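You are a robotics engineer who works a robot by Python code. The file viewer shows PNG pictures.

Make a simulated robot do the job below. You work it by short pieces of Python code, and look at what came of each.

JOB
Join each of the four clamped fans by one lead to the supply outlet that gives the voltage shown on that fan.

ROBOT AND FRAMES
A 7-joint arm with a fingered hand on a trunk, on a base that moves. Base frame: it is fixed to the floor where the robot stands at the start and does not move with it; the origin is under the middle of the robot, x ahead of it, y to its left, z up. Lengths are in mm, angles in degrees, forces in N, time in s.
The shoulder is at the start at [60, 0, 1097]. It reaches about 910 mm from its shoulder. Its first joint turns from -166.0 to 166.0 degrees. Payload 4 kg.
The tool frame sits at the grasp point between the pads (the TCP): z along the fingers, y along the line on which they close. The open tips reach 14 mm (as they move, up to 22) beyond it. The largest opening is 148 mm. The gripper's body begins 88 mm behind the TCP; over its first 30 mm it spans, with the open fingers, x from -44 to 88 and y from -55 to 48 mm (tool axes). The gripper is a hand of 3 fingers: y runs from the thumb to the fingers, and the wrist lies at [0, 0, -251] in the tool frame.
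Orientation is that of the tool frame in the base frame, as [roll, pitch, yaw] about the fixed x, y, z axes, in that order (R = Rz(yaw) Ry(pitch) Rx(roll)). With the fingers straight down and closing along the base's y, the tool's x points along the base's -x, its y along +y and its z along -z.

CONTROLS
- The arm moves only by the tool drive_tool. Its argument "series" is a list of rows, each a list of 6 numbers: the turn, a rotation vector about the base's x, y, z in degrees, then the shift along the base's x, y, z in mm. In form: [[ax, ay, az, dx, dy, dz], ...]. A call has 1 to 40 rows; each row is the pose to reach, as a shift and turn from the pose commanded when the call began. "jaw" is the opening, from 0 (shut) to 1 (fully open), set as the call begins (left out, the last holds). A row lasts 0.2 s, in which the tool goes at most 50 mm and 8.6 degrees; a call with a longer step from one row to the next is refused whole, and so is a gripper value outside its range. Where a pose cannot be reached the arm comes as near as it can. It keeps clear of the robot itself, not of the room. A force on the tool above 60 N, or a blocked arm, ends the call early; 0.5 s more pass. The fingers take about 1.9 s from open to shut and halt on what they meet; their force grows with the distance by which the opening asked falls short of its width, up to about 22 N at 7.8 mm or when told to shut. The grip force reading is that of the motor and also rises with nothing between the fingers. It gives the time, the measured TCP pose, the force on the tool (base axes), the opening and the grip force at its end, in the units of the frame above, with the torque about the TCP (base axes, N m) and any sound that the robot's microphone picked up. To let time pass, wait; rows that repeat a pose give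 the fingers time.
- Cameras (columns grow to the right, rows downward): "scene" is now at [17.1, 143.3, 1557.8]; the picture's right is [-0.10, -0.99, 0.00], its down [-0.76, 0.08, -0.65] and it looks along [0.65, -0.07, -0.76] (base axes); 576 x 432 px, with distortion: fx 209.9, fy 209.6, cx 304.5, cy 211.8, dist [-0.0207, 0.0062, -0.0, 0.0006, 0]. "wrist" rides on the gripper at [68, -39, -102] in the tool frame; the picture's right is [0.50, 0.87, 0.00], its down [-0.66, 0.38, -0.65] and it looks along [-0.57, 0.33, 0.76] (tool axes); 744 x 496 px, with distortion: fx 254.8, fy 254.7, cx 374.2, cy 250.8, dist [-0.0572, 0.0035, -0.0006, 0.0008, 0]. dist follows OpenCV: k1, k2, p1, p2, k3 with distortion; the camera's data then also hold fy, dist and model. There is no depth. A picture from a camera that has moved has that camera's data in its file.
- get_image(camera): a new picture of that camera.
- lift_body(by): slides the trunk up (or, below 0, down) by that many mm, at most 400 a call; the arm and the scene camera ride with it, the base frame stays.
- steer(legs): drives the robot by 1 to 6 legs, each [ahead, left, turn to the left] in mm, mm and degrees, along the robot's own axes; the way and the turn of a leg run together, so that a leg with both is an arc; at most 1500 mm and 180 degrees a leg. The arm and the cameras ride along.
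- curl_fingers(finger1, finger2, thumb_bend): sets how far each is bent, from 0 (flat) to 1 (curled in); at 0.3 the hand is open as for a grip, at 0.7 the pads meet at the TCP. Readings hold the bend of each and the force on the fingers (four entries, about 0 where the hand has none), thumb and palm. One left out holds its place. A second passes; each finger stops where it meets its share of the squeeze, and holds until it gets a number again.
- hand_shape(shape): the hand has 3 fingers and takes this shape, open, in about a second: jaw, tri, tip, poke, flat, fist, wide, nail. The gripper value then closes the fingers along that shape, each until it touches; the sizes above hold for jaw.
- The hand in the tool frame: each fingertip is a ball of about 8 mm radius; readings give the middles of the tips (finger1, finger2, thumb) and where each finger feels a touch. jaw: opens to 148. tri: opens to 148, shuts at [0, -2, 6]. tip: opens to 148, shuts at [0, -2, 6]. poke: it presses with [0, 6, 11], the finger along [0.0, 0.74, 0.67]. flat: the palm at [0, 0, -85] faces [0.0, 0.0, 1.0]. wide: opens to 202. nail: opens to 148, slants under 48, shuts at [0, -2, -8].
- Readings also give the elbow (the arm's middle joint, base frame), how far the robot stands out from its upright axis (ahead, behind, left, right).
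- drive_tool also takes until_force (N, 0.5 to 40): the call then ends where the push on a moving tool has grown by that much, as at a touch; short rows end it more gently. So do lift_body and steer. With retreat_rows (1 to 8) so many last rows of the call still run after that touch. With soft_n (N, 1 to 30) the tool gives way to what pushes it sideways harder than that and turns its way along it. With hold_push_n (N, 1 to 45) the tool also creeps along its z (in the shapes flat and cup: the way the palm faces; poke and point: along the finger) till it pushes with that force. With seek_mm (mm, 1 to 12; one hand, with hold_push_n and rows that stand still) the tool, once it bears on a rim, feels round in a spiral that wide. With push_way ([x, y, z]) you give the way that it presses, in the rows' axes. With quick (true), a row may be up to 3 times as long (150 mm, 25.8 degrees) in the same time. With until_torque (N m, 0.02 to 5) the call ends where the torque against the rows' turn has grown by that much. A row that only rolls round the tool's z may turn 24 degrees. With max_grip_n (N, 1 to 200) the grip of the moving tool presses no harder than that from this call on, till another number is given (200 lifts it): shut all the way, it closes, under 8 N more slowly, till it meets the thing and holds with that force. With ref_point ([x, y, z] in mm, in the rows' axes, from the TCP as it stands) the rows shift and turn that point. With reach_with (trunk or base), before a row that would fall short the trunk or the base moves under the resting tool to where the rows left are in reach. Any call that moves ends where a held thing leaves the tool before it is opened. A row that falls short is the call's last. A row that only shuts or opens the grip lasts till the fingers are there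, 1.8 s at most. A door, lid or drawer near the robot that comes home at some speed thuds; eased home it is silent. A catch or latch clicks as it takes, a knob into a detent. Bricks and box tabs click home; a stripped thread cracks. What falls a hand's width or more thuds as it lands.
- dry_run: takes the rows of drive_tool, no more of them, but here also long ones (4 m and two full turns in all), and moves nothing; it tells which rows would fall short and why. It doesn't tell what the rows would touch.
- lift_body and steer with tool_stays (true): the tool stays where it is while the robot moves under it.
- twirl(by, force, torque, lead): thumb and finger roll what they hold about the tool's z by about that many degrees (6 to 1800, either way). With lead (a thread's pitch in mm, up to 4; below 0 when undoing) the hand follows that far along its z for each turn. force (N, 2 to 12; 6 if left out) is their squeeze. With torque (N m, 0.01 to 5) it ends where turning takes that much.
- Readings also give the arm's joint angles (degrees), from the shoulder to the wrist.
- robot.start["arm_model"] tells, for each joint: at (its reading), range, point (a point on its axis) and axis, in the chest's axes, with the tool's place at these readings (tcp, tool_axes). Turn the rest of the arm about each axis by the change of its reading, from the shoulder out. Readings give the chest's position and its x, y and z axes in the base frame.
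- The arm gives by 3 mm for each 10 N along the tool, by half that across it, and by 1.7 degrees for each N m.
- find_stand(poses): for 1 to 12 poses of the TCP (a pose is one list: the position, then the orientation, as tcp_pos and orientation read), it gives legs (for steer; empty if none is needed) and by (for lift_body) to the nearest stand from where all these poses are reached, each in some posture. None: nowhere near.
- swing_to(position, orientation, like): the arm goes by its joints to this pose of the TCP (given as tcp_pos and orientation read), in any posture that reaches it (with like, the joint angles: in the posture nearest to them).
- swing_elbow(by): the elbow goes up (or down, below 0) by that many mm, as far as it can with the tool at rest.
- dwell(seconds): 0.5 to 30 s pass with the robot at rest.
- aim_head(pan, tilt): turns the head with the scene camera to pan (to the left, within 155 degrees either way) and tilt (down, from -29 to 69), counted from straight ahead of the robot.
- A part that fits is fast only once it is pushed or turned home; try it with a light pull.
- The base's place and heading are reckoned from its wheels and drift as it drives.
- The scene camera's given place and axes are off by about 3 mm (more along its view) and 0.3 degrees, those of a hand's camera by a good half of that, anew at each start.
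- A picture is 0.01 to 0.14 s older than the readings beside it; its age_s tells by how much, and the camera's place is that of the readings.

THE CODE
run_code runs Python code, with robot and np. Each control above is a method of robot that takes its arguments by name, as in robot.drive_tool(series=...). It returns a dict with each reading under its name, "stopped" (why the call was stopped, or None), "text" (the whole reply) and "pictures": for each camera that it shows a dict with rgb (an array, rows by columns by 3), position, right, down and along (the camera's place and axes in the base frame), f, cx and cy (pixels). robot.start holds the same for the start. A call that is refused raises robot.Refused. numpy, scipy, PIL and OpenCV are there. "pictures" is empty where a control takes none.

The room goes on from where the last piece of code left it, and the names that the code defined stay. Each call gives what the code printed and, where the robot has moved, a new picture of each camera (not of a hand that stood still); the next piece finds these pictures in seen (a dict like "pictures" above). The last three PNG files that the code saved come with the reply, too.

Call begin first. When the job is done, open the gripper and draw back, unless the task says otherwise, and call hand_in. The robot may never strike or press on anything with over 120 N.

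Request:
begin()

```text
The code runs in /workdir/runs/start0.
time_s: 0.0
tcp_pos: [285.4, -193.0, 1062.9]
orientation: [180.0, 0.1, -180.0]
wrist_force: [0.5, 0.3, 0.7]
wrist_torque: [-0.01, 0.01, -0.01]
grip_width: 147.9
grip_force: 0.0
shape: jaw
bend: [0.3, 0.3, 0.3]
finger forces: [0.1, 0.0, 0.0, 0.0, 0.0, 0.0]
fingertips: [[70.7, 40.4, 5.7], [-71.1, 40.9, 6.5], [-0.6, -81.6, 5.9]]
joint angles: [40.5, -7.1, 0.1, 125.3, 0.0, 61.8, -130.4]
elbow: [56.2, 1.8, 1434.6]
trunk travel left (down, up): [-532.0, 58.0]
robot x, y, heading: [1.1, -3.1, -0.1]
stands out: [369.0, 285.0, 327.0, 283.0]
chest position: [-0.5, -0.1, 1096.4]
chest axes: [[1.0, 0.0, 0.0], [0.0, 1.0, 0.0], [0.0, 0.0, 1.0]]
head pan, tilt: [-5.7, 49.4]
at 0 s; pictures: scene, wrist
```

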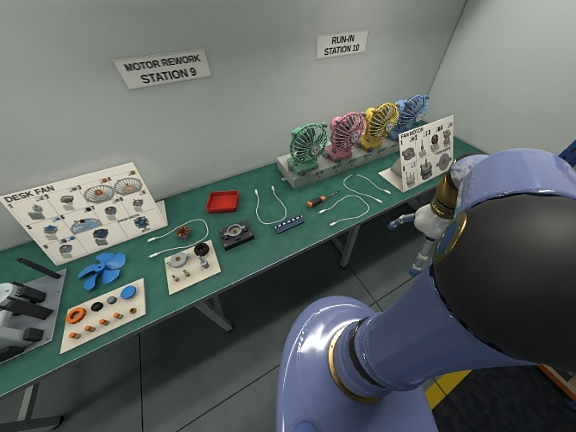

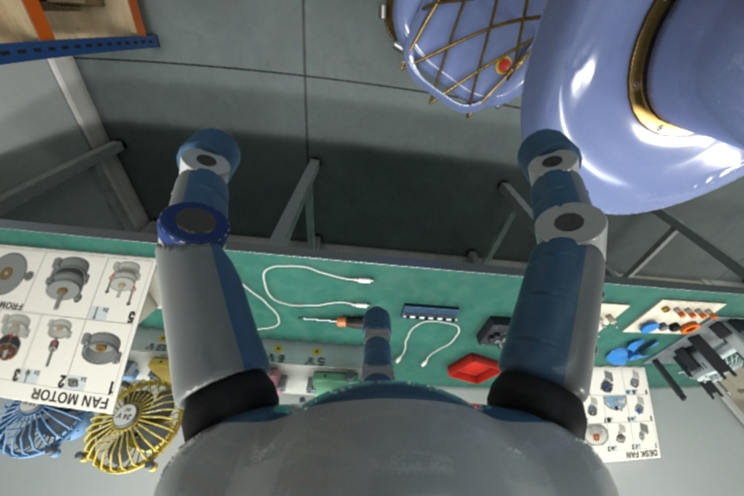

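```python
import numpy as np, cv2, os, json
from PIL import Image
print(os.getcwd())
st=robot.start
for k,v in st.items():
    if k not in('pictures','text'): print(k,v)
for c,p in st['pictures'].items():
    print(c,{k:v for k,v in p.items() if k!='rgb'})
def save(p,name,box=None,s=3):
    im=Image.fromarray(p['rgb'])
    if box: im=im.crop(box)
    im=im.resize((int(im.width*s),int(im.height*s)),Image.LANCZOS)
    im.save(name)
save(st['pictures']['scene'],'a.png',(130,70,480,300),4)
save(st['pictures']['wrist'],'b.png',(0,220,744,496),2)
```

```text
/workdir/runs/start0
stopped None
time_s 0.0
tcp_pos [285.4, -193.0, 1062.9]
orientation [180.0, 0.1, -180.0]
wrist_force [0.5, 0.3, 0.7]
wrist_torque [-0.01, 0.01, -0.01]
grip_width 147.9
grip_force 0.0
shape jaw
bend [0.3, 0.3, 0.3]
finger forces [0.1, 0.0, 0.0, 0.0, 0.0, 0.0]
fingertips [[70.7, 40.4, 5.7], [-71.1, 40.9, 6.5], [-0.6, -81.6, 5.9]]
joint angles [40.5, -7.1, 0.1, 125.3, 0.0, 61.8, -130.4]
elbow [56.2, 1.8, 1434.6]
trunk travel left (down, up) [-532.0, 58.0]
robot x, y, heading [1.1, -3.1, -0.1]
stands out [369.0, 285.0, 327.0, 283.0]
chest position [-0.5, -0.1, 1096.4]
chest axes [[1.0, 0.0, 0.0], [0.0, 1.0, 0.0], [0.0, 0.0, 1.0]]
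head pan, tilt [-5.7, 49.4]
arm_model {'at': [40.47, -7.08, 0.07, 125.29, 0.0, 61.79, -130.4], 'range': [[-164.0, 164.0], [-84.0, 118.0], [-147.0, 147.0], [2.0, 147.0], [-164.0, 164.0], [-115.0, 115.0], [-172.0, 172.0]], 'point': [[60.0, 0.0, -161.7], [60.0, 0.0, 0.2], [50.5, 8.0, 100.4], [56.0, 3.4, 338.7], [138.6, -66.9, 322.0], [286.2, -192.5, 218.0], [286.2, -192.5, 148.0]], 'axis': [[0.0, 0.0, -1.0], [0.6491, 0.7607, 0.0], [-0.0938, 0.08, 0.9924], [0.6481, 0.7616, -0.0001], [0.671, -0.5711, -0.4728], [0.6481, 0.7616, -0.0001], [-0.0002, 0.0, -1.0]], 'slides': [False, False, False, False, False, False, False], 'tcp': [286.2, -192.5, -32.7], 'tool_axes': [[-1.0, -0.0001, 0.0002], [-0.0001, 1.0, 0.0], [-0.0002, 0.0, -1.0]]}
scene {'position': array([  17.1,  143.3, 1557.8]), 'right': array([-0.0999, -0.995 ,  0.    ]), 'down': array([-0.7555,  0.0758, -0.6508]), 'along': array([ 0.6475, -0.065 , -0.7593]), 'f': 209.9, 'cx': 304.5, 'cy': 211.8, 'fy': 209.6, 'dist': array([-0.0207,  0.0062, -0.    ,  0.0006,  0.    ]), 'model': 'radial', 'age_s': 0.017}
wrist {'position': array([ 218.8, -232.1, 1166.2]), 'right': array([-5.004e-01,  8.658e-01, -3.000e-04]), 'down': array([0.6559, 0.3794, 0.6526]), 'along': array([ 0.5651,  0.3263, -0.7578]), 'f': 254.8, 'cx': 374.2, 'cy': 250.8, 'fy': 254.7, 'dist': array([-0.0572,  0.0035, -0.0006,  0.0008,  0.    ]), 'model': 'radial', 'age_s': 0.042}
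at 0 s; pictures: a.png, b.png
```

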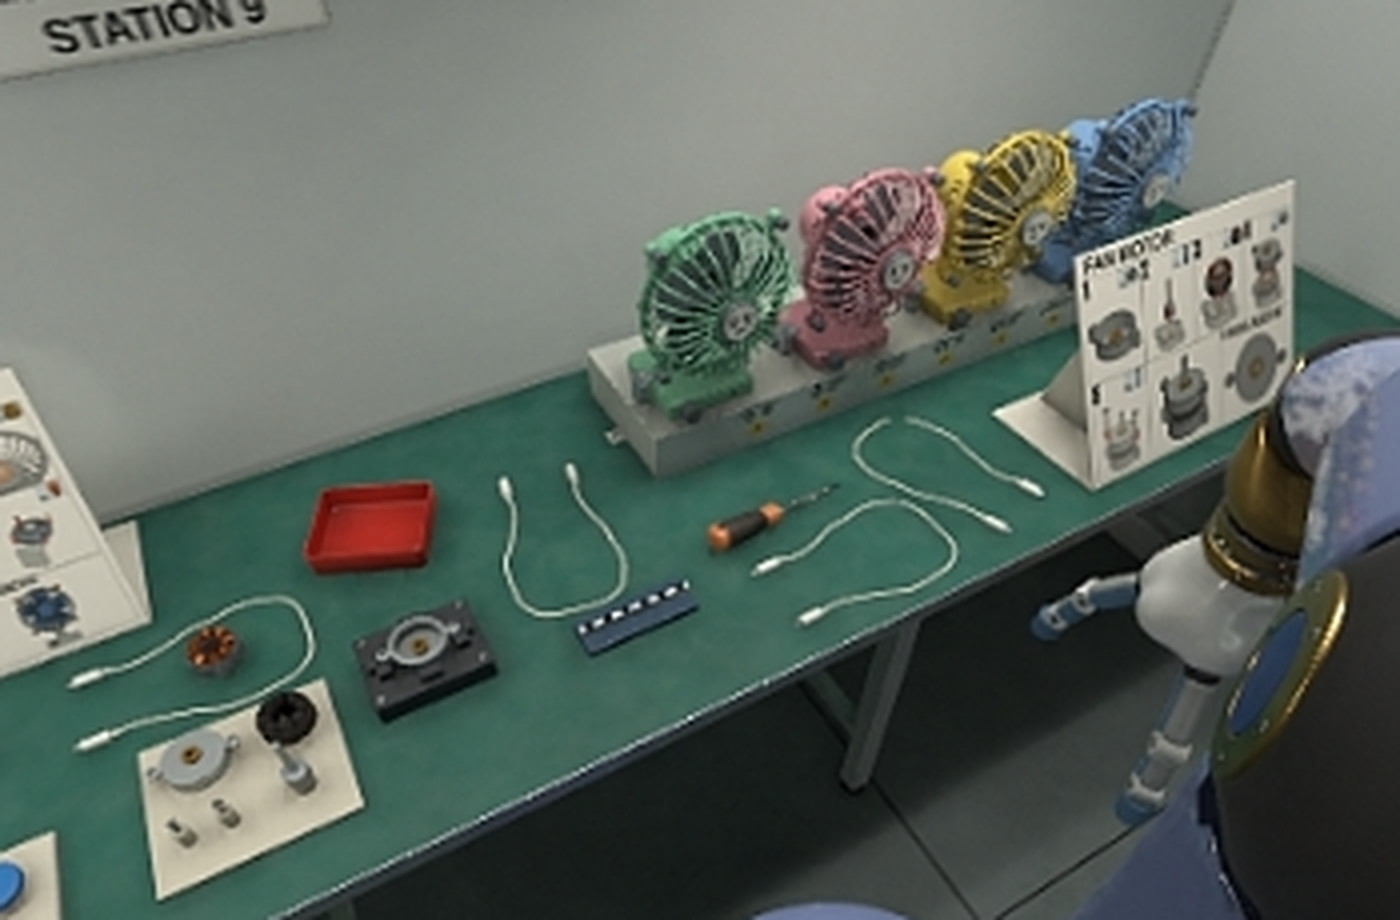

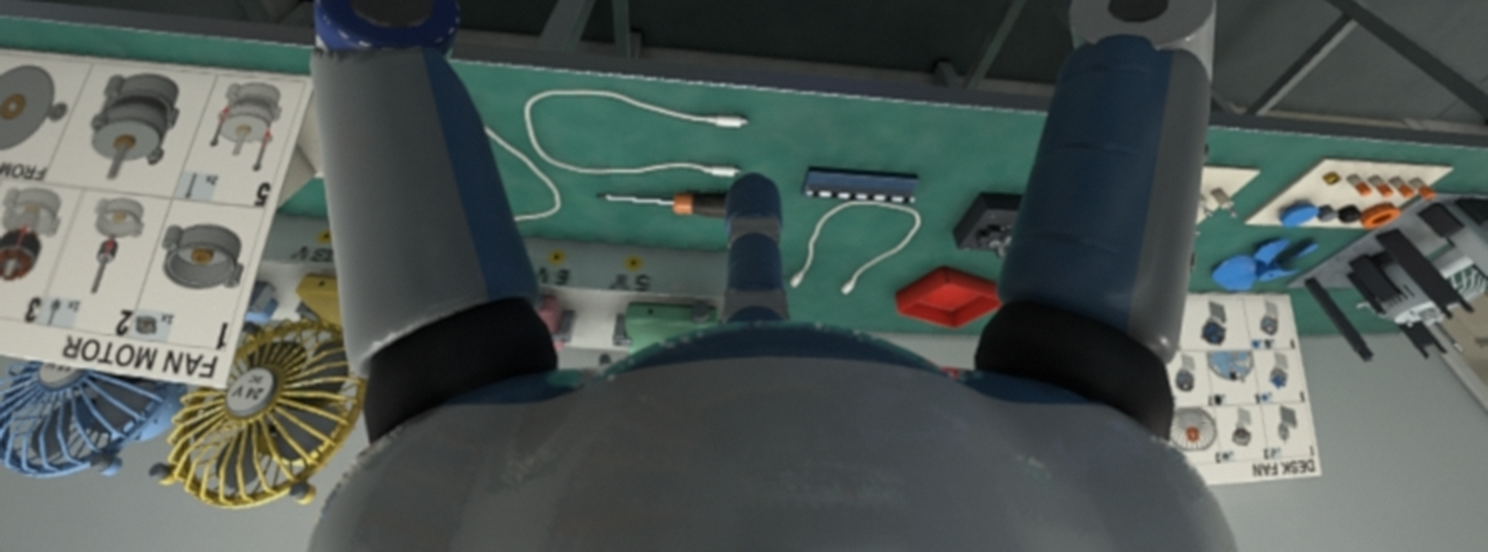

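```python
from scipy.spatial.transform import Rotation as Rot
np.set_printoptions(precision=2,suppress=True,linewidth=160)
def K(p): return np.array([[p['f'],0,p['cx']],[0,p['fy'],p['cy']],[0,0,1.]])
def Rc(p): return np.array([p['right'],p['down'],p['along']],float).T
def ray(p,u,v):
    n=cv2.undistortPointsIter(np.array([[[u,v]]],float),K(p),np.array(p['dist'],float),None,None,(3,50,1e-9))[0,0]
    d=Rc(p)@np.array([n[0],n[1],1.]); return np.array(p['position'],float),d/np.linalg.norm(d)
def proj(p,X):
    X=np.atleast_2d(np.array(X,float)); c=(X-p['position'])@Rc(p)
    uv,_=cv2.projectPoints(c,np.zeros(3),np.zeros(3),K(p),np.array(p['dist'],float)); return uv[:,0].squeeze()
def tri(obs):
    A=np.zeros((3,3));b=np.zeros(3);rs=[]
    for p,u,v in obs:
        o,d=ray(p,u,v);M=np.eye(3)-np.outer(d,d);A+=M;b+=M@o;rs.append((o,M))
    X=np.linalg.solve(A,b); return X,np.array([np.linalg.norm(M@(X-o)) for o,M in rs])
def onz(p,u,v,z):
    o,d=ray(p,u,v); return o+d*(z-o[2])/d[2]
def onplane(p,u,v,P,n):
    o,d=ray(p,u,v); return o+d*np.dot(np.array(P)-o,n)/np.dot(d,n)
S0=st['pictures']['scene'];W0=st['pictures']['wrist']
def s_(x,y): return (x/4+130-.5,y/4+70-.5)
def w_(x,y): return (x/2-.5,y/2+220-.5)
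for a,b in [((752,572),(738,172)),((797,623),(746,122)),((503,478),(846,292)),((571,463),(795,286)),((838,485),(600,197)),((757,428),(632,263)),((825,403),(556,258)),((1038,228),(253,388))]:
    print(tri([(S0,*s_(*a)),(W0,*w_(*b))]))
```

```text
(array([672.79,  13.61, 775.95]), array([0.16, 0.16]))
(array([584.88, -25.95, 781.29]), array([1.38, 1.38]))
(array([862.88, 324.41, 782.79]), array([1.64, 1.64]))
(array([879.1 , 233.1 , 786.82]), array([1.6, 1.6]))
(array([ 805.81, -119.87,  781.9 ]), array([1.43, 1.43]))
(array([918.11, -27.51, 796.61]), array([0.8, 0.8]))
(array([ 956.49, -130.67,  801.1 ]), array([0.23, 0.23]))
(array([1030.58, -406.75, 1011.17]), array([2.08, 2.08]))
at 0 s; pictures: none, as the robot has not moved
```

```python
Z=777
pts={'edgeL':(275,918),'edgeM':(700,718),'edgeR':(1225,462),'boxFL':(657,478),'boxBL':(590,390),'boxFR?':(1075,333),'wallL':(140,512),'wallR':(585,372),'signFL':(1092,490),'signBL':(995,414),'signFR':(1290,375),
'l1a':(68,686),'l1b':(76,749),'l1c':(300,605),'l2a':(503,478),'l2b':(571,463),'l2c':(550,615),'l3a':(752,572),'l3b':(797,623),'l3c':(955,550),'l4a':(1043,494),'l4b':(1010,529),'l4c':(853,450),'tray':(370,540),'strip':(640,620)}
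for k,v in pts.items(): print(k,onz(S0,*s_(*v),Z))
```

```text
edgeL [305.66 502.58 777.  ]
edgeM [475.23  97.32 777.  ]
edgeR [ 805.26 -666.83  777.  ]
boxFL [850.46 118.05 777.  ]
boxBL [1052.7   205.46  777.  ]
boxFR? [1125.78 -580.16  777.  ]
wallL [855.03 798.68 777.  ]
wallR [1098.43  212.49  777.  ]
signFL [ 769.64 -459.32  777.  ]
signBL [ 937.36 -381.95  777.  ]
signFR [ 985.68 -869.63  777.  ]
l1a [583.35 788.71 777.  ]
l1b [501.61 750.04 777.  ]
l1c [674.61 554.74 777.  ]
l2a [871.52 325.49 777.  ]
l2b [892.37 233.8  777.  ]
l2c [630.1  258.32 777.  ]
l3a [672.1   13.72 777.  ]
l3b [589.7  -27.37 777.  ]
l3c [ 682.59 -244.11  777.  ]
l4a [ 768.7  -390.87  777.  ]
l4b [ 710.84 -325.16  777.  ]
l4c [ 880.   -157.96  777.  ]
tray [773.27 487.74 777.  ]
strip [612.27 153.78 777.  ]
at 0 s; pictures: none, as the robot has not moved
```

```python
ims=[]
for pan,tilt in [(-60,50),(-120,50),(60,50),(-30,25)]:
    r=robot.aim_head(pan=pan,tilt=tilt)
    p=robot.get_image(camera='scene')['pictures']['scene']; ims.append(p)
    print({k:v for k,v in p.items() if k in('position','along')})
Image.fromarray(np.vstack([np.hstack([ims[0]['rgb'],ims[1]['rgb']]),np.hstack([ims[2]['rgb'],ims[3]['rgb']])])).resize((1728,1296),Image.LANCZOS).save('a.png')
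print(r['text'])
```

```text
{'position': array([ -21.6,   84.4, 1557. ]), 'along': array([ 0.32, -0.56, -0.77])}
{'position': array([ -98.5,   84.3, 1557. ]), 'along': array([-0.32, -0.56, -0.77])}
{'position': array([ -21.6,  217.7, 1557.1]), 'along': array([ 0.32,  0.56, -0.77])}
{'position': array([  19.8,  105. , 1594.6]), 'along': array([ 0.79, -0.45, -0.42])}
time_s: 8.5
tcp_pos: [285.4, -193.0, 1062.9]
orientation: [180.0, 0.1, -180.0]
wrist_force: [0.5, 0.3, 0.1]
wrist_torque: [0.02, 0.01, 0.01]
grip_width: 147.9
grip_force: 0.1
shape: jaw
bend: [0.3, 0.3, 0.3]
finger forces: [0.0, 0.0, 0.0, 0.0, 0.0, 0.1]
fingertips: [[70.7, 40.4, 5.7], [-71.1, 40.9, 6.5], [-0.6, -81.6, 5.9]]
joint angles: [40.5, -7.1, 0.1, 125.3, 0.0, 61.8, -130.4]
elbow: [56.2, 1.8, 1434.6]
trunk travel left (down, up): [-532.0, 58.0]
robot x, y, heading: [1.1, -3.1, -0.1]
stands out: [369.0, 285.0, 332.0, 283.0]
chest position: [-0.5, -0.1, 1096.4]
chest axes: [[1.0, 0.0, 0.0], [0.0, 1.0, 0.0], [0.0, 0.0, 1.0]]
head pan, tilt: [-30.0, 24.9]
at 8 s; pictures: scene, wrist, a.png
```

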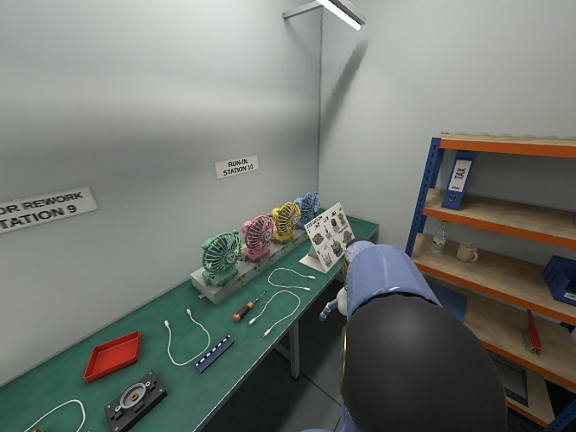

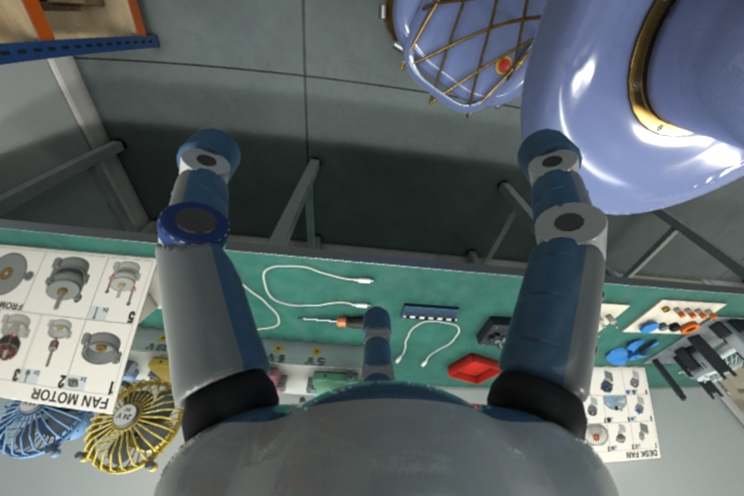

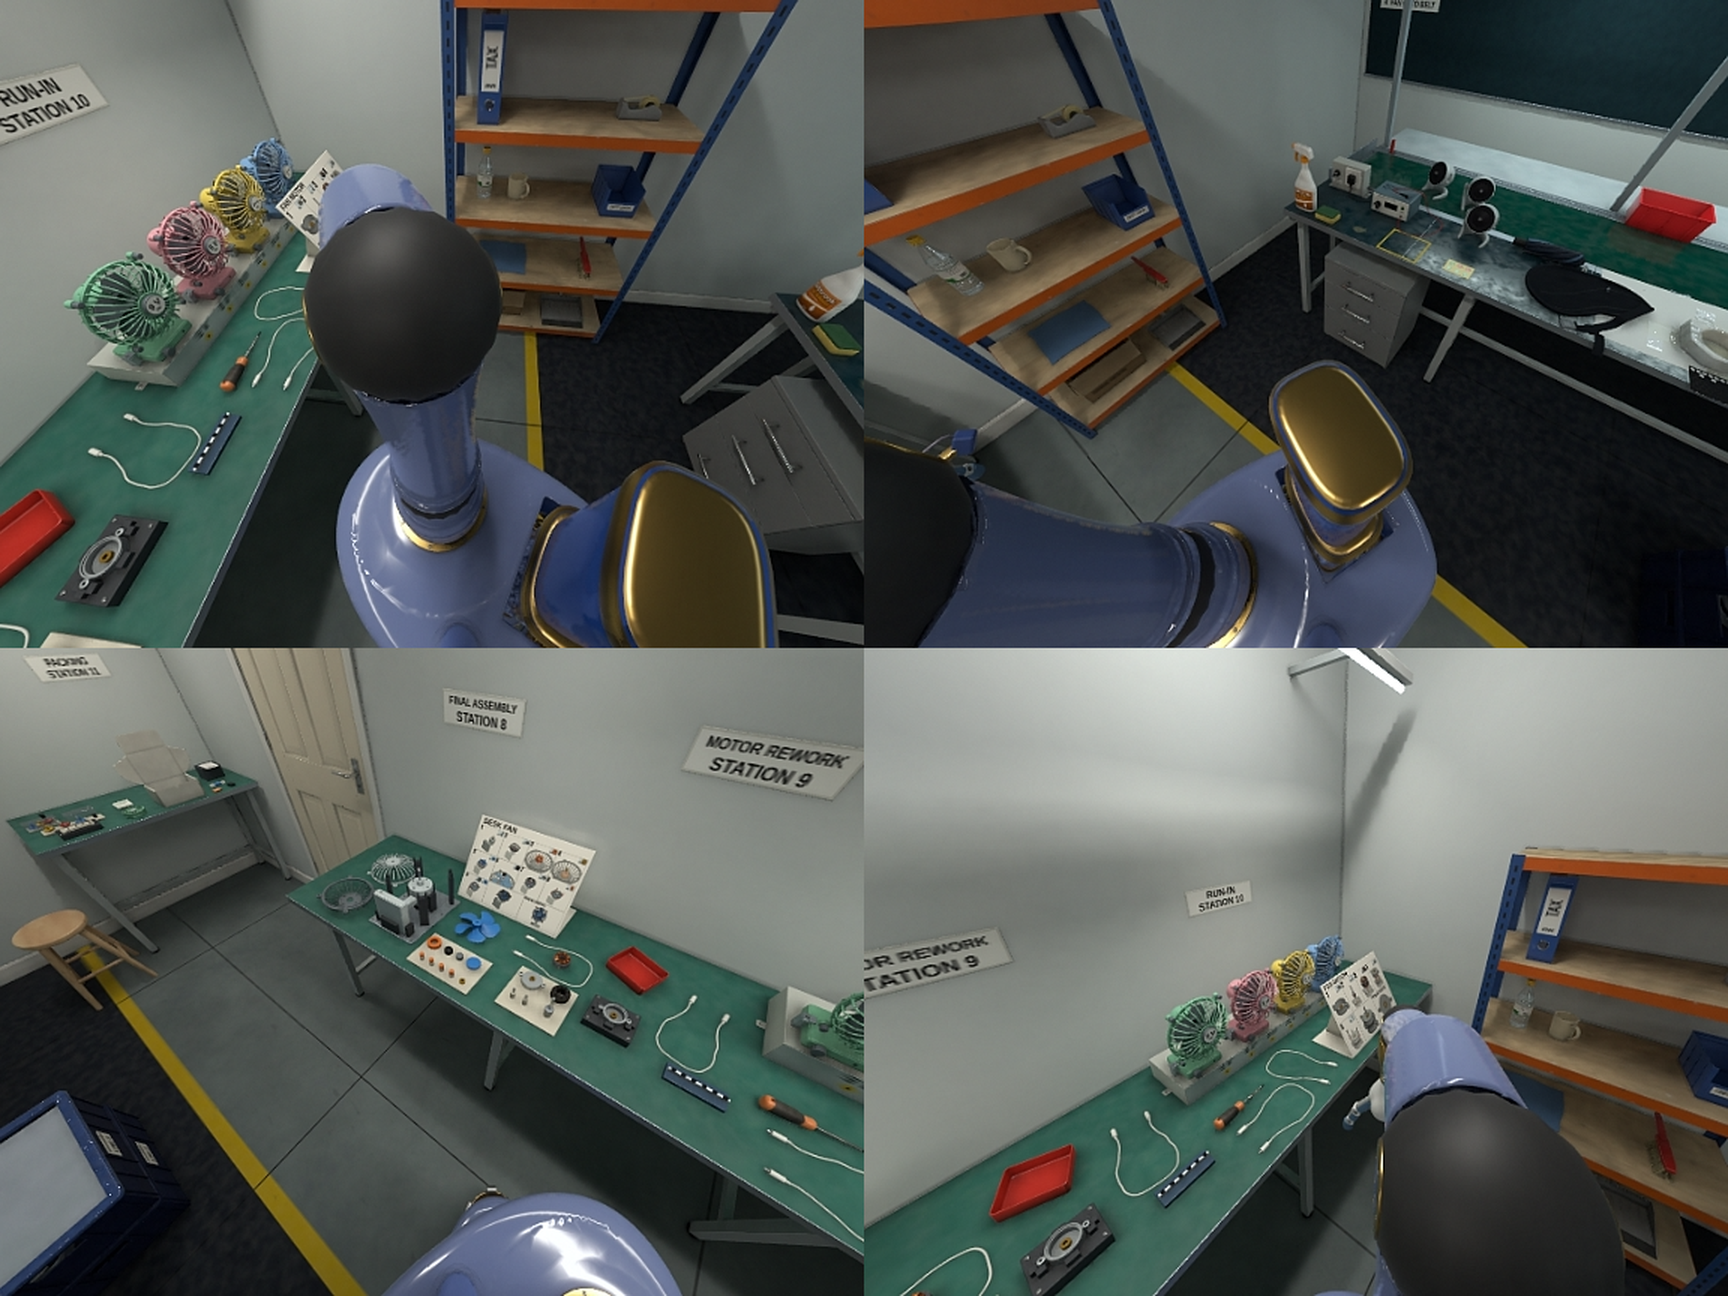

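```python
TH=np.radians(23.1)
RB=Rot.from_euler('z',TH).as_matrix()   # bench->base
def toB(X): return np.array(X,float)@RB
def frB(X): return np.array(X,float)@RB.T
print('shelf', toB(onz(ims[1],(1093-864)/1.5,437/1.5,0)), toB(onz(ims[1],(1225-864)/1.5,325/1.5,0)), toB(onz(ims[0],597/1.5,342/1.5,0)))
print('cab', toB(onz(ims[1],(1385-864)/1.5,368/1.5,0)), toB(onz(ims[1],(1428-864)/1.5,380/1.5,0)))
print('leg', toB(onz(S0,*s_(855,790),0)), toB(onz(ims[2],490/1.5,(1090-648)/1.5,0)))
for k,v in pts.items(): print(k,toB(onz(S0,*s_(*v),Z)))
```

```text
shelf [  192.25 -1104.91    -0.  ] [ -686.56 -1117.14     0.  ] [ -699.99 -1118.81     0.  ]
cab [-1020.9   -150.79     0.  ] [-1096.79    78.44     0.  ]
leg [ 582.97 -509.38    0.  ] [576.26 390.65   0.  ]
edgeL [478.33 342.36 777.  ]
edgeM [475.31 -96.93 777.  ]
edgeR [ 479.07 -929.29  777.  ]
boxFL [ 828.59 -225.08  777.  ]
boxBL [1048.91 -224.03  777.  ]
boxFR? [ 807.89 -975.33  777.  ]
wallL [1099.83  399.18  777.  ]
wallR [1093.73 -235.5   777.  ]
signFL [ 527.72 -724.45  777.  ]
signBL [ 712.35 -719.09  777.  ]
signFR [  565.46 -1186.63   777.  ]
l1a [846.02 496.6  777.  ]
l1b [755.66 493.1  777.  ]
l1c [838.16 245.58 777.  ]
l2a [929.35 -42.54 777.  ]
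l2b [ 912.54 -135.06  777.  ]
l2c [680.93  -9.6  777.  ]
l3a [ 623.6  -251.07  777.  ]
l3b [ 531.68 -256.54  777.  ]
l3c [ 532.09 -492.34  777.  ]
l4a [ 553.71 -661.12  777.  ]
l4b [ 526.27 -577.97  777.  ]
l4c [ 747.47 -490.55  777.  ]
tray [902.63 145.25 777.  ]
strip [623.52 -98.77 777.  ]
at 8 s; pictures: none, as the robot has not moved
```

```python
r=robot.steer(legs=[[0,0,23.1],[60,-450,0]])
print(r['text'])
r=robot.aim_head(pan=-10,tilt=42)
```

```text
time_s: 12.6
tcp_pos: [569.9, -456.2, 1064.7]
orientation: [-179.9, 0.0, -157.0]
wrist_force: [-0.3, 0.8, 0.8]
wrist_torque: [0.04, 0.0, 0.0]
grip_width: 147.9
grip_force: 0.1
shape: jaw
bend: [0.3, 0.3, 0.3]
finger forces: [0.0, 0.1, 0.1, 0.0, 0.1, 0.0]
fingertips: [[70.7, 40.4, 5.7], [-71.1, 40.9, 6.5], [-0.6, -81.6, 5.9]]
joint angles: [40.5, -7.1, 0.1, 125.3, 0.0, 61.8, -130.4]
elbow: [281.7, -368.3, 1437.7]
trunk travel left (down, up): [-532.0, 58.0]
robot x, y, heading: [232.3, -388.3, 23.2]
stands out: [369.0, 335.0, 332.0, 320.0]
chest position: [231.8, -389.5, 1096.0]
chest axes: [[0.92, 0.392, -0.0002], [-0.392, 0.92, -0.0001], [0.0001, 0.0002, 1.0]]
head pan, tilt: [-30.0, 24.9]
at 14 s; pictures: scene, wrist
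```

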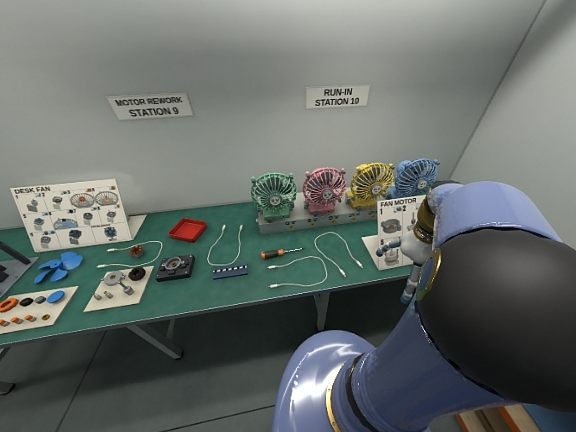

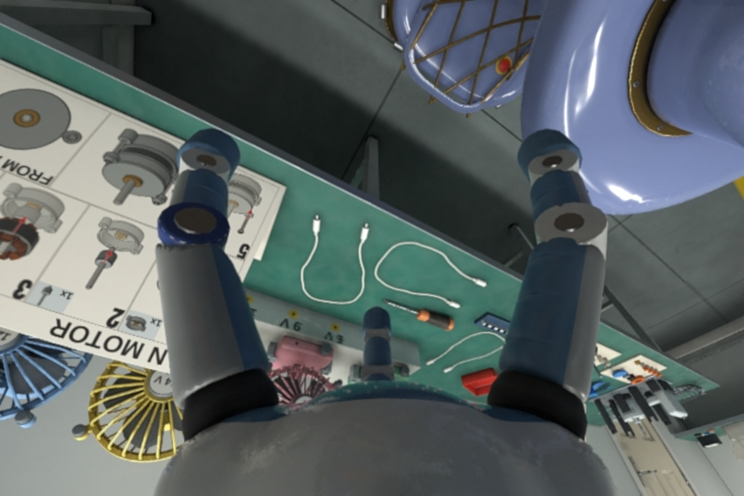

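```python
LAST={}
def upd(r):
    global LAST
    if 'tcp_pos' in r: LAST=r
    return r
def pose(r=None):
    r=r or LAST
    return toB(r['tcp_pos']), RB.T@Rot.from_euler('xyz',r['orientation'],degrees=True).as_matrix()
def cvt(p):
    q=dict(p)
    for k in('position','right','down','along'): q[k]=toB(p[k])
    return q
def snap(c='wrist'):
    r=robot.get_image(camera=c); q=cvt(r['pictures'][c])
    if 'tcp_pos' in r: upd(r)
    q['tcp'],q['R']=pose(); return q
def info(r=None):
    r=r or LAST; P,R=pose(r)
    x,y,h=r['robot x, y, heading']
    print('t',r['time_s'],'stop',r.get('stopped'),'P',P,'x',R[:,0],'y',R[:,1],'z',R[:,2])
    print('  F',toB(r['wrist_force']),'T',toB(r['wrist_torque']),'w',r['grip_width'],'gf',r['grip_force'],'ff',r['finger forces'],'tips',r['fingertips'])
    print('  q',r['joint angles'],'elbow',toB(r['elbow']),'base',toB([x,y,0])[:2],round(h-23.1,1),'chest z',r['chest position'][2], [ (k,r[k]) for k in r if 'sound' in k or 'touch' in k or 'hear' in k])
def rows_to(P1,R1,P0=None,R0=None,v=40,w=7,nmin=1,hold=0,Pref=None,Rref=None):
    if P0 is None: P0,R0=pose()
    if Pref is None: Pref,Rref=P0,R0
    P1=np.array(P1,float)
    rv=Rot.from_matrix(R1@R0.T).as_rotvec()
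    n=int(max(nmin,np.ceil(np.linalg.norm(P1-P0)/v),np.ceil(np.degrees(np.linalg.norm(rv))/w)))
    out=[]
    for i in range(1,n+1):
        t=i/n; Ri=Rot.from_rotvec(rv*t).as_matrix()@R0; Pi=P0+(P1-P0)*t
        out.append(list(frB(np.degrees(Rot.from_matrix(Ri@Rref.T).as_rotvec())))+list(frB(Pi-Pref)))
    out+= [out[-1]]*hold
    return [[float(a) for a in o] for o in out]
def go(P1,R1=None,v=40,w=7,quiet=False,nmin=1,hold=0,**kw):
    if R1 is None: R1=pose()[1]
    rows=rows_to(P1,R1,v=v,w=w,nmin=nmin,hold=hold)
    while len(rows)>40:
        r=upd(robot.drive_tool(series=rows[:35],**kw))
        if r['stopped']: info(r); return r
        rows=rows_to(P1,R1,v=v,w=w,hold=hold)
    r=upd(robot.drive_tool(series=rows,**kw))
    if not quiet or r['stopped']: info(r)
    return r
def dry(P1,R1,**k):
    return robot.dry_run(series=rows_to(P1,R1,**k)[:40])
def eul(R): return [float(a) for a in Rot.from_matrix(RB@R).as_euler('xyz',degrees=True)]
def swing(P,R,like=None):
    kw={} if like is None else {'like':[float(a) for a in like]}
    r=upd(robot.swing_to(position=[float(a) for a in frB(P)],orientation=eul(R),**kw)); info(r); return r
r=upd(robot.get_image(camera='wrist'))
print([k for k in r])
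W=cvt(st['pictures']['wrist']); P0,R0=pose(st)
CAMP=R0.T@(W['position']-P0); CAMR=R0.T@Rc(W)
print(CAMP,CAMR)
def campose(C,T,roll=0):
    C=np.array(C,float);a=np.array(T,float)-C;a/=np.linalg.norm(a)
    rt=np.cross(a,[0,0,1.]);rt/=np.linalg.norm(rt);d=np.cross(a,rt)
    Rw=np.array([rt,d,a]).T@Rot.from_euler('z',roll,degrees=True).as_matrix()
    R=Rot.from_matrix(Rw@CAMR.T).as_matrix(); return C-R@CAMP,R
upd(robot.dwell(seconds=0.5)); info()
P,R=campose([560,-450,1080],[830,-450,830]); print(P,R)
print(dry(P,R)['text'])
```

```text
['stopped', 'text', 'taken', 'pictures']
[  66.42  -39.1  -103.42] [[ 0.5  -0.66 -0.56]
 [ 0.87  0.38  0.33]
 [-0.   -0.65  0.76]]
t 14.3 stop None P [ 344.93 -642.87 1064.7 ] x [-1.  0. -0.] y [ 0.  1. -0.] z [-0. -0. -1.]
  F [-0.33  0.25  0.1 ] T [0.02 0.   0.01] w 147.9 gf 0.2 ff [0.1, 0.0, 0.0, 0.0, 0.0, 0.0] tips [[70.7, 40.4, 5.7], [-71.1, 40.9, 6.5], [-0.6, -81.6, 5.9]]
  q [40.5, -7.1, 0.1, 125.3, 0.0, 61.8, -130.4] elbow [ 115.22 -446.61 1436.2 ] base [  61.3  -447.86] 0.1 chest z 1096.0 []
[ 660.45 -450.56  999.1 ] [[ 0.03 -0.02  1.  ]
 [-0.5  -0.87  0.  ]
 [ 0.87 -0.5  -0.04]]
would fall short: row 13, 14, 15, 16, 17, 18, 19, 20, 21, 22, 23 (row 13: joint 4 at its end (1 is at the shoulder); short by 14.0 mm and 7.0 degrees; another posture of the arm reaches the last pose; with reach_with the robot looks for a place from which the rows are in reach)
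fingertips at the last pose, as now bent (base frame): [[818.0, -217.0, 1039.0], [786.0, -153.0, 916.0], [763.0, -86.0, 1039.0]]
at 14 s; pictures: scene, wrist
```

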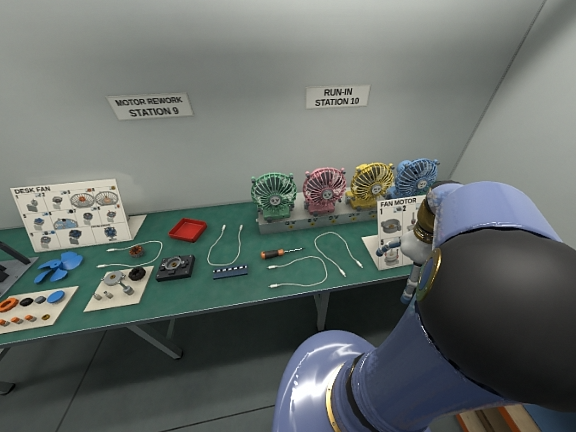

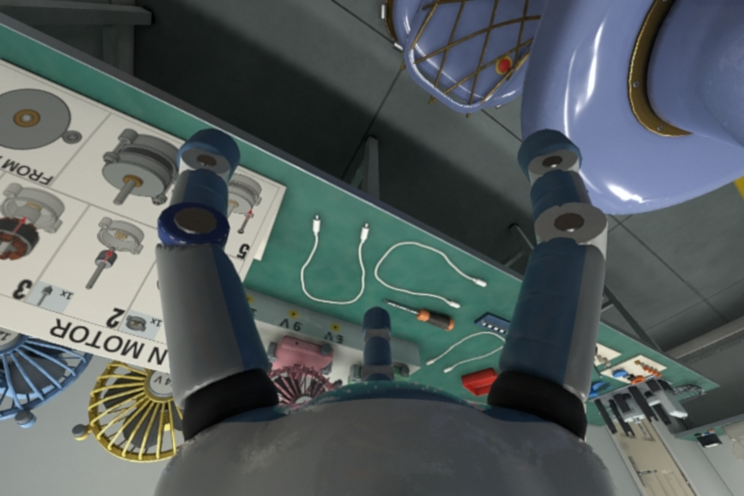

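```python
AM=st['arm_model']
A_at=np.array(AM['at']);A_pt=np.array(AM['point']);A_ax=np.array(AM['axis']);A_rg=np.array(AM['range'])
A_ax/=np.linalg.norm(A_ax,axis=1)[:,None]
def fk(q):
    R=np.eye(3);t=np.zeros(3);pts=[]
    for i in range(7):
        pts.append(R@A_pt[i]+t)
        Ri=Rot.from_rotvec(A_ax[i]*np.radians(q[i]-A_at[i])).as_matrix()
        t=t+R@(A_pt[i]-Ri@A_pt[i]);R=R@Ri
    return R@np.array(AM['tcp'])+t,R@np.array(AM['tool_axes']).T,np.array(pts)
def chest(r=None):
    r=r or LAST
    return toB(r['chest position']),RB.T@np.array(r['chest axes']).T
from scipy.optimize import least_squares
def ik(P,R,q0,ch=None,wq=0.002):
    c,Rch=ch or chest()
    Pl=Rch.T@(np.array(P)-c);Rl=Rch.T@R
    def f(q):
        p,r,_=fk(q); return np.r_[p-Pl,200*Rot.from_matrix(r@Rl.T).as_rotvec(),wq*(q-q0)]
    q0=np.clip(np.array(q0,float),A_rg[:,0]+1e-3,A_rg[:,1]-1e-3)
    s=least_squares(f,q0,bounds=(A_rg[:,0],A_rg[:,1]))
    return s.x,np.linalg.norm(s.fun[:6]),fk(s.x)[2]@Rch.T+c
q0=np.array(LAST['joint angles']);print(fk(q0)[0]+chest()[0])
for C,T in [([560,-450,1080],[830,-450,830]),([600,-450,1120],[830,-450,830]),([620,-450,1100],[830,-450,880])]:
    P,R=campose(C,T);q,e,pp=ik(P,R,[0,10,0,120,0,-30,30]);print(P,q,e,pp[3],pp[5])
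P,R=campose([500,-430,1200],[500.1+100,-430,777]);print(P,R)
q,e,pp=ik(P,R,[0,10,0,120,0,-30,30]);print(P,q,e,pp[3],pp[5])
```

```text
[ 346.36 -641.26 1063.35]
[ 660.45 -450.56  999.1 ] [ 23.8   43.38  24.47 138.43  -4.72 -85.5  103.61] 0.00015148294129793831 [ 359.89 -538.2  1318.01] [ 409.96 -450.72 1008.53]
[ 686.92 -450.56 1024.71] [ 20.64  31.09  22.44 134.76   1.09 -62.95 108.14] 0.00014500541563128527 [ 314.81 -507.42 1366.98] [ 440.81 -450.72 1072.28]
[ 715.27 -450.56 1013.06] [ 22.2   40.04  24.51 128.95  -1.46 -70.08 104.82] 0.00014096465213117576 [ 349.94 -526.41 1332.49] [ 465.84 -450.72 1037.91]
[ 538.28 -430.56 1076.84] [[ 0.51 -0.29  0.81]
 [-0.5  -0.87  0.  ]
 [ 0.7  -0.4  -0.59]]
[ 538.28 -430.56 1076.84] [ 43.58 -16.66  42.81 147.   -44.74 -11.8  172.  ] 4.221929350619477 [  86.   -382.07 1426.31] [ 340.34 -430.21 1228.99]
at 14 s; pictures: none, as the robot has not moved
```

```python
def path(poses,v=40,w=7,quiet=False,hold=0,**kw):
    # poses: list of (P,R) waypoints
    Pr,Rr=pose(); seq=[]; Pa,Ra=Pr,Rr
    for Pb,Rb in poses:
        Pb=np.array(Pb,float); rv=Rot.from_matrix(Rb@Ra.T).as_rotvec()
        n=int(max(1,np.ceil(np.linalg.norm(Pb-Pa)/v),np.ceil(np.degrees(np.linalg.norm(rv))/w)))
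        for i in range(1,n+1): seq.append((Pa+(Pb-Pa)*i/n,Rot.from_rotvec(rv*i/n).as_matrix()@Ra))
        Pa,Ra=Pb,Rb
    seq+=[seq[-1]]*hold
    while seq:
        Pr,Rr=pose(); rows=[]
        while seq and len(rows)<40:
            Pi,Ri=seq[0]; rv=np.degrees(Rot.from_matrix(Ri@Rr.T).as_rotvec())
            if np.linalg.norm(rv)>165: break
            rows.append([float(a) for a in np.r_[frB(rv),frB(Pi-Pr)]]); seq.pop(0)
        r=upd(robot.drive_tool(series=rows,**kw))
        if r['stopped']: break
    if not quiet or r['stopped']: info(r)
    return r
def Rz(a): return Rot.from_euler('z',a,degrees=True).as_matrix()
def Ry(a): return Rot.from_euler('y',a,degrees=True).as_matrix()
def Rx(a): return Rot.from_euler('x',a,degrees=True).as_matrix()
RD=np.diag([1.,-1,-1])  # down, tool x along +X
def down(yaw,tilt=0): return Rz(yaw)@Ry(-tilt)@RD
for yaw in (180,120,60,30,-60,-120):
    print(yaw,ik([500,-450,1120],down(yaw),LAST['joint angles'])[:2])
```

```text
180 (array([ 17.41,   4.15,  18.24, 102.89,  -1.36,  73.16, -88.83]), np.float64(0.00011761875868454078))
120 (array([ 15.21,   4.1 ,  15.92, 102.89,  -1.18,  73.16, -29.01]), np.float64(0.00021224068430778436))
60 (array([ 13.09,   4.07,  13.67, 102.88,  -1.01,  73.16,  30.83]), np.float64(0.00031140459947386247))
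30 (array([ 12.05,   4.05,  12.57, 102.88,  -0.92,  73.16,  60.74]), np.float64(0.00036140732026626235))
-60 (array([  68.59,   39.85,  101.  ,  102.86,  -39.03,   87.03, -172.  ]), np.float64(0.0002867147718346166))
-120 (array([  19.7 ,    4.21,   20.67,  102.89,   -1.55,   73.17, -148.65]), np.float64(6.145779428078243e-05))
at 14 s; pictures: none, as the robot has not moved
```

```python
path([([470,-480,1120],down(150)),([520,-450,1120],down(90)),([560,-450,1120],down(30,10))])
P,R=campose([600,-450,1120],[830,-450,830])
print(dry(P,R)['text'])
```

```text
t 19.6 stop None P [ 558.52 -449.25 1119.6 ] x [0.85 0.5  0.18] y [ 0.5  -0.86  0.01] z [ 0.15  0.08 -0.98]
  F [-0.58 -0.08  0.4 ] T [0.01 0.02 0.01] w 147.9 gf 0.0 ff [0.0, 0.1, 0.0, 0.1, 0.1, 0.1] tips [[70.7, 40.4, 5.7], [-71.1, 40.9, 6.5], [-0.6, -81.6, 5.9]]
  q [16.2, 8.2, 14.8, 98.9, 3.3, 64.4, 56.9] elbow [ 198.23 -465.82 1424.6 ] base [  61.3  -447.86] 0.1 chest z 1096.0 []
every row is in reach
fingertips at the last pose, as now bent (base frame): [[850.0, -204.0, 1063.0], [801.0, -148.0, 943.0], [794.0, -74.0, 1064.0]]
at 20 s; pictures: scene, wrist
```

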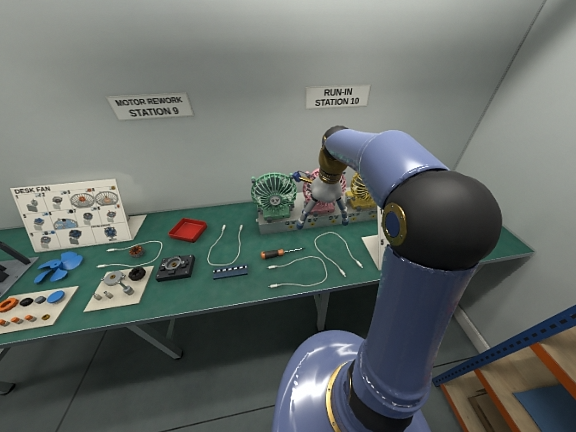

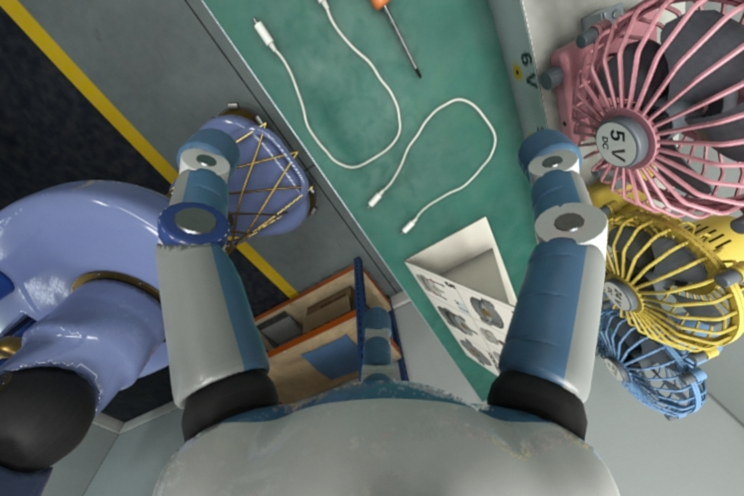

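```python
P,R=campose([570,-450,1100],[830,-450,850])
go(P,R)
V1=snap();save(V1,'a.png',None,2)
```

```text
t 23.8 stop None P [ 670.82 -451.81 1017.3 ] x [ 0.05 -0.51  0.86] y [-0.02 -0.86 -0.51] z [ 1.    0.   -0.05]
  F [-0.42 -0.47  0.3 ] T [-0.03 -0.02 -0.01] w 147.9 gf 0.1 ff [0.1, 0.1, 0.1, 0.0, 0.0, 0.0] tips [[70.7, 40.4, 5.7], [-71.1, 40.9, 6.5], [-0.6, -81.6, 5.9]]
  q [60.4, 72.4, 67.3, 137.2, -9.2, -74.3, 58.8] elbow [ 308.24 -717.68 1186.8 ] base [  61.3  -447.86] 0.1 chest z 1096.5 []
at 24 s; pictures: scene, wrist, a.png
```

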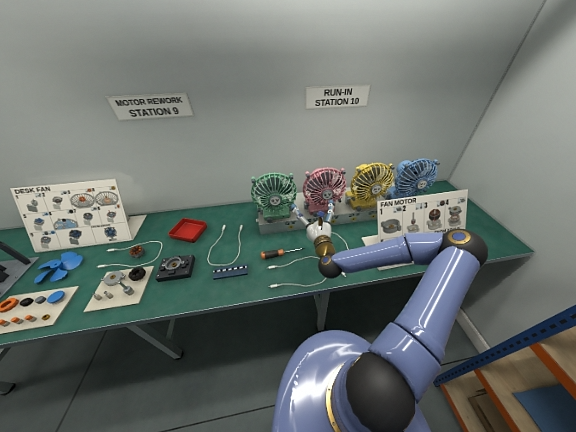

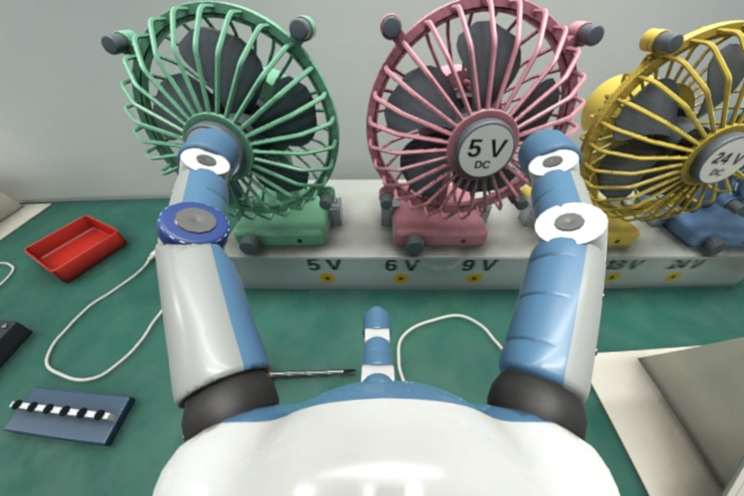

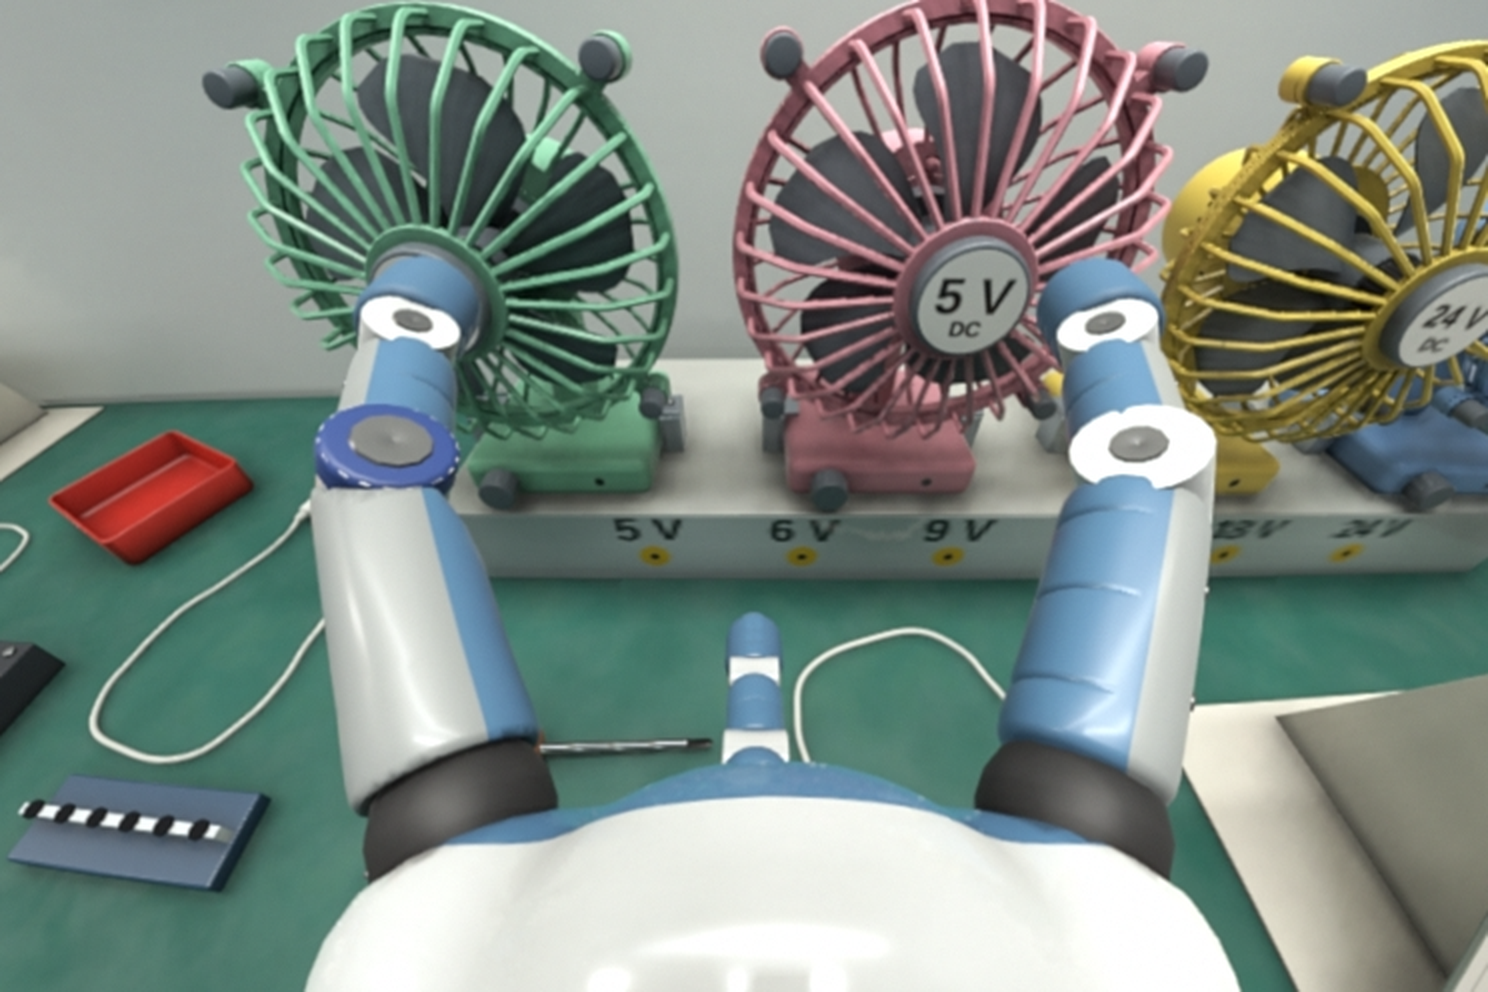

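```python
P,R=campose([570,-330,1100],[830,-330,850]); go(P,R)
V2=snap();save(V2,'a.png',None,2)
P,R=campose([580,-330,980],[830,-400,800]); print(P,R[:,2],dry(P,R)['text'])
for nm,a,b in [('gsock',(600,481),None)]: pass
```

```text
t 25.0 stop None P [ 667.33 -330.52 1015.9 ] x [ 0.05 -0.5   0.87] y [-0.03 -0.87 -0.5 ] z [ 1.   -0.   -0.06]
  F [-0.73 -0.45  0.3 ] T [-0.   -0.01  0.02] w 147.9 gf 0.1 ff [0.0, 0.1, 0.0, 0.0, 0.1, 0.0] tips [[70.7, 40.4, 5.7], [-71.1, 40.9, 6.5], [-0.6, -81.6, 5.9]]
  q [38.4, 77.2, 70.5, 133.4, 0.5, -92.2, 53.0] elbow [ 398.11 -625.   1158.6 ] base [  61.3  -447.86] 0.1 chest z 1095.4 []
[ 686.55 -360.42  913.99] [ 0.96 -0.27  0.1 ] every row is in reach
fingertips at the last pose, as now bent (base frame): [[785.0, -131.0, 956.0], [788.0, -59.0, 834.0], [766.0, 10.0, 956.0]]
at 25 s; pictures: scene, wrist, a.png
```

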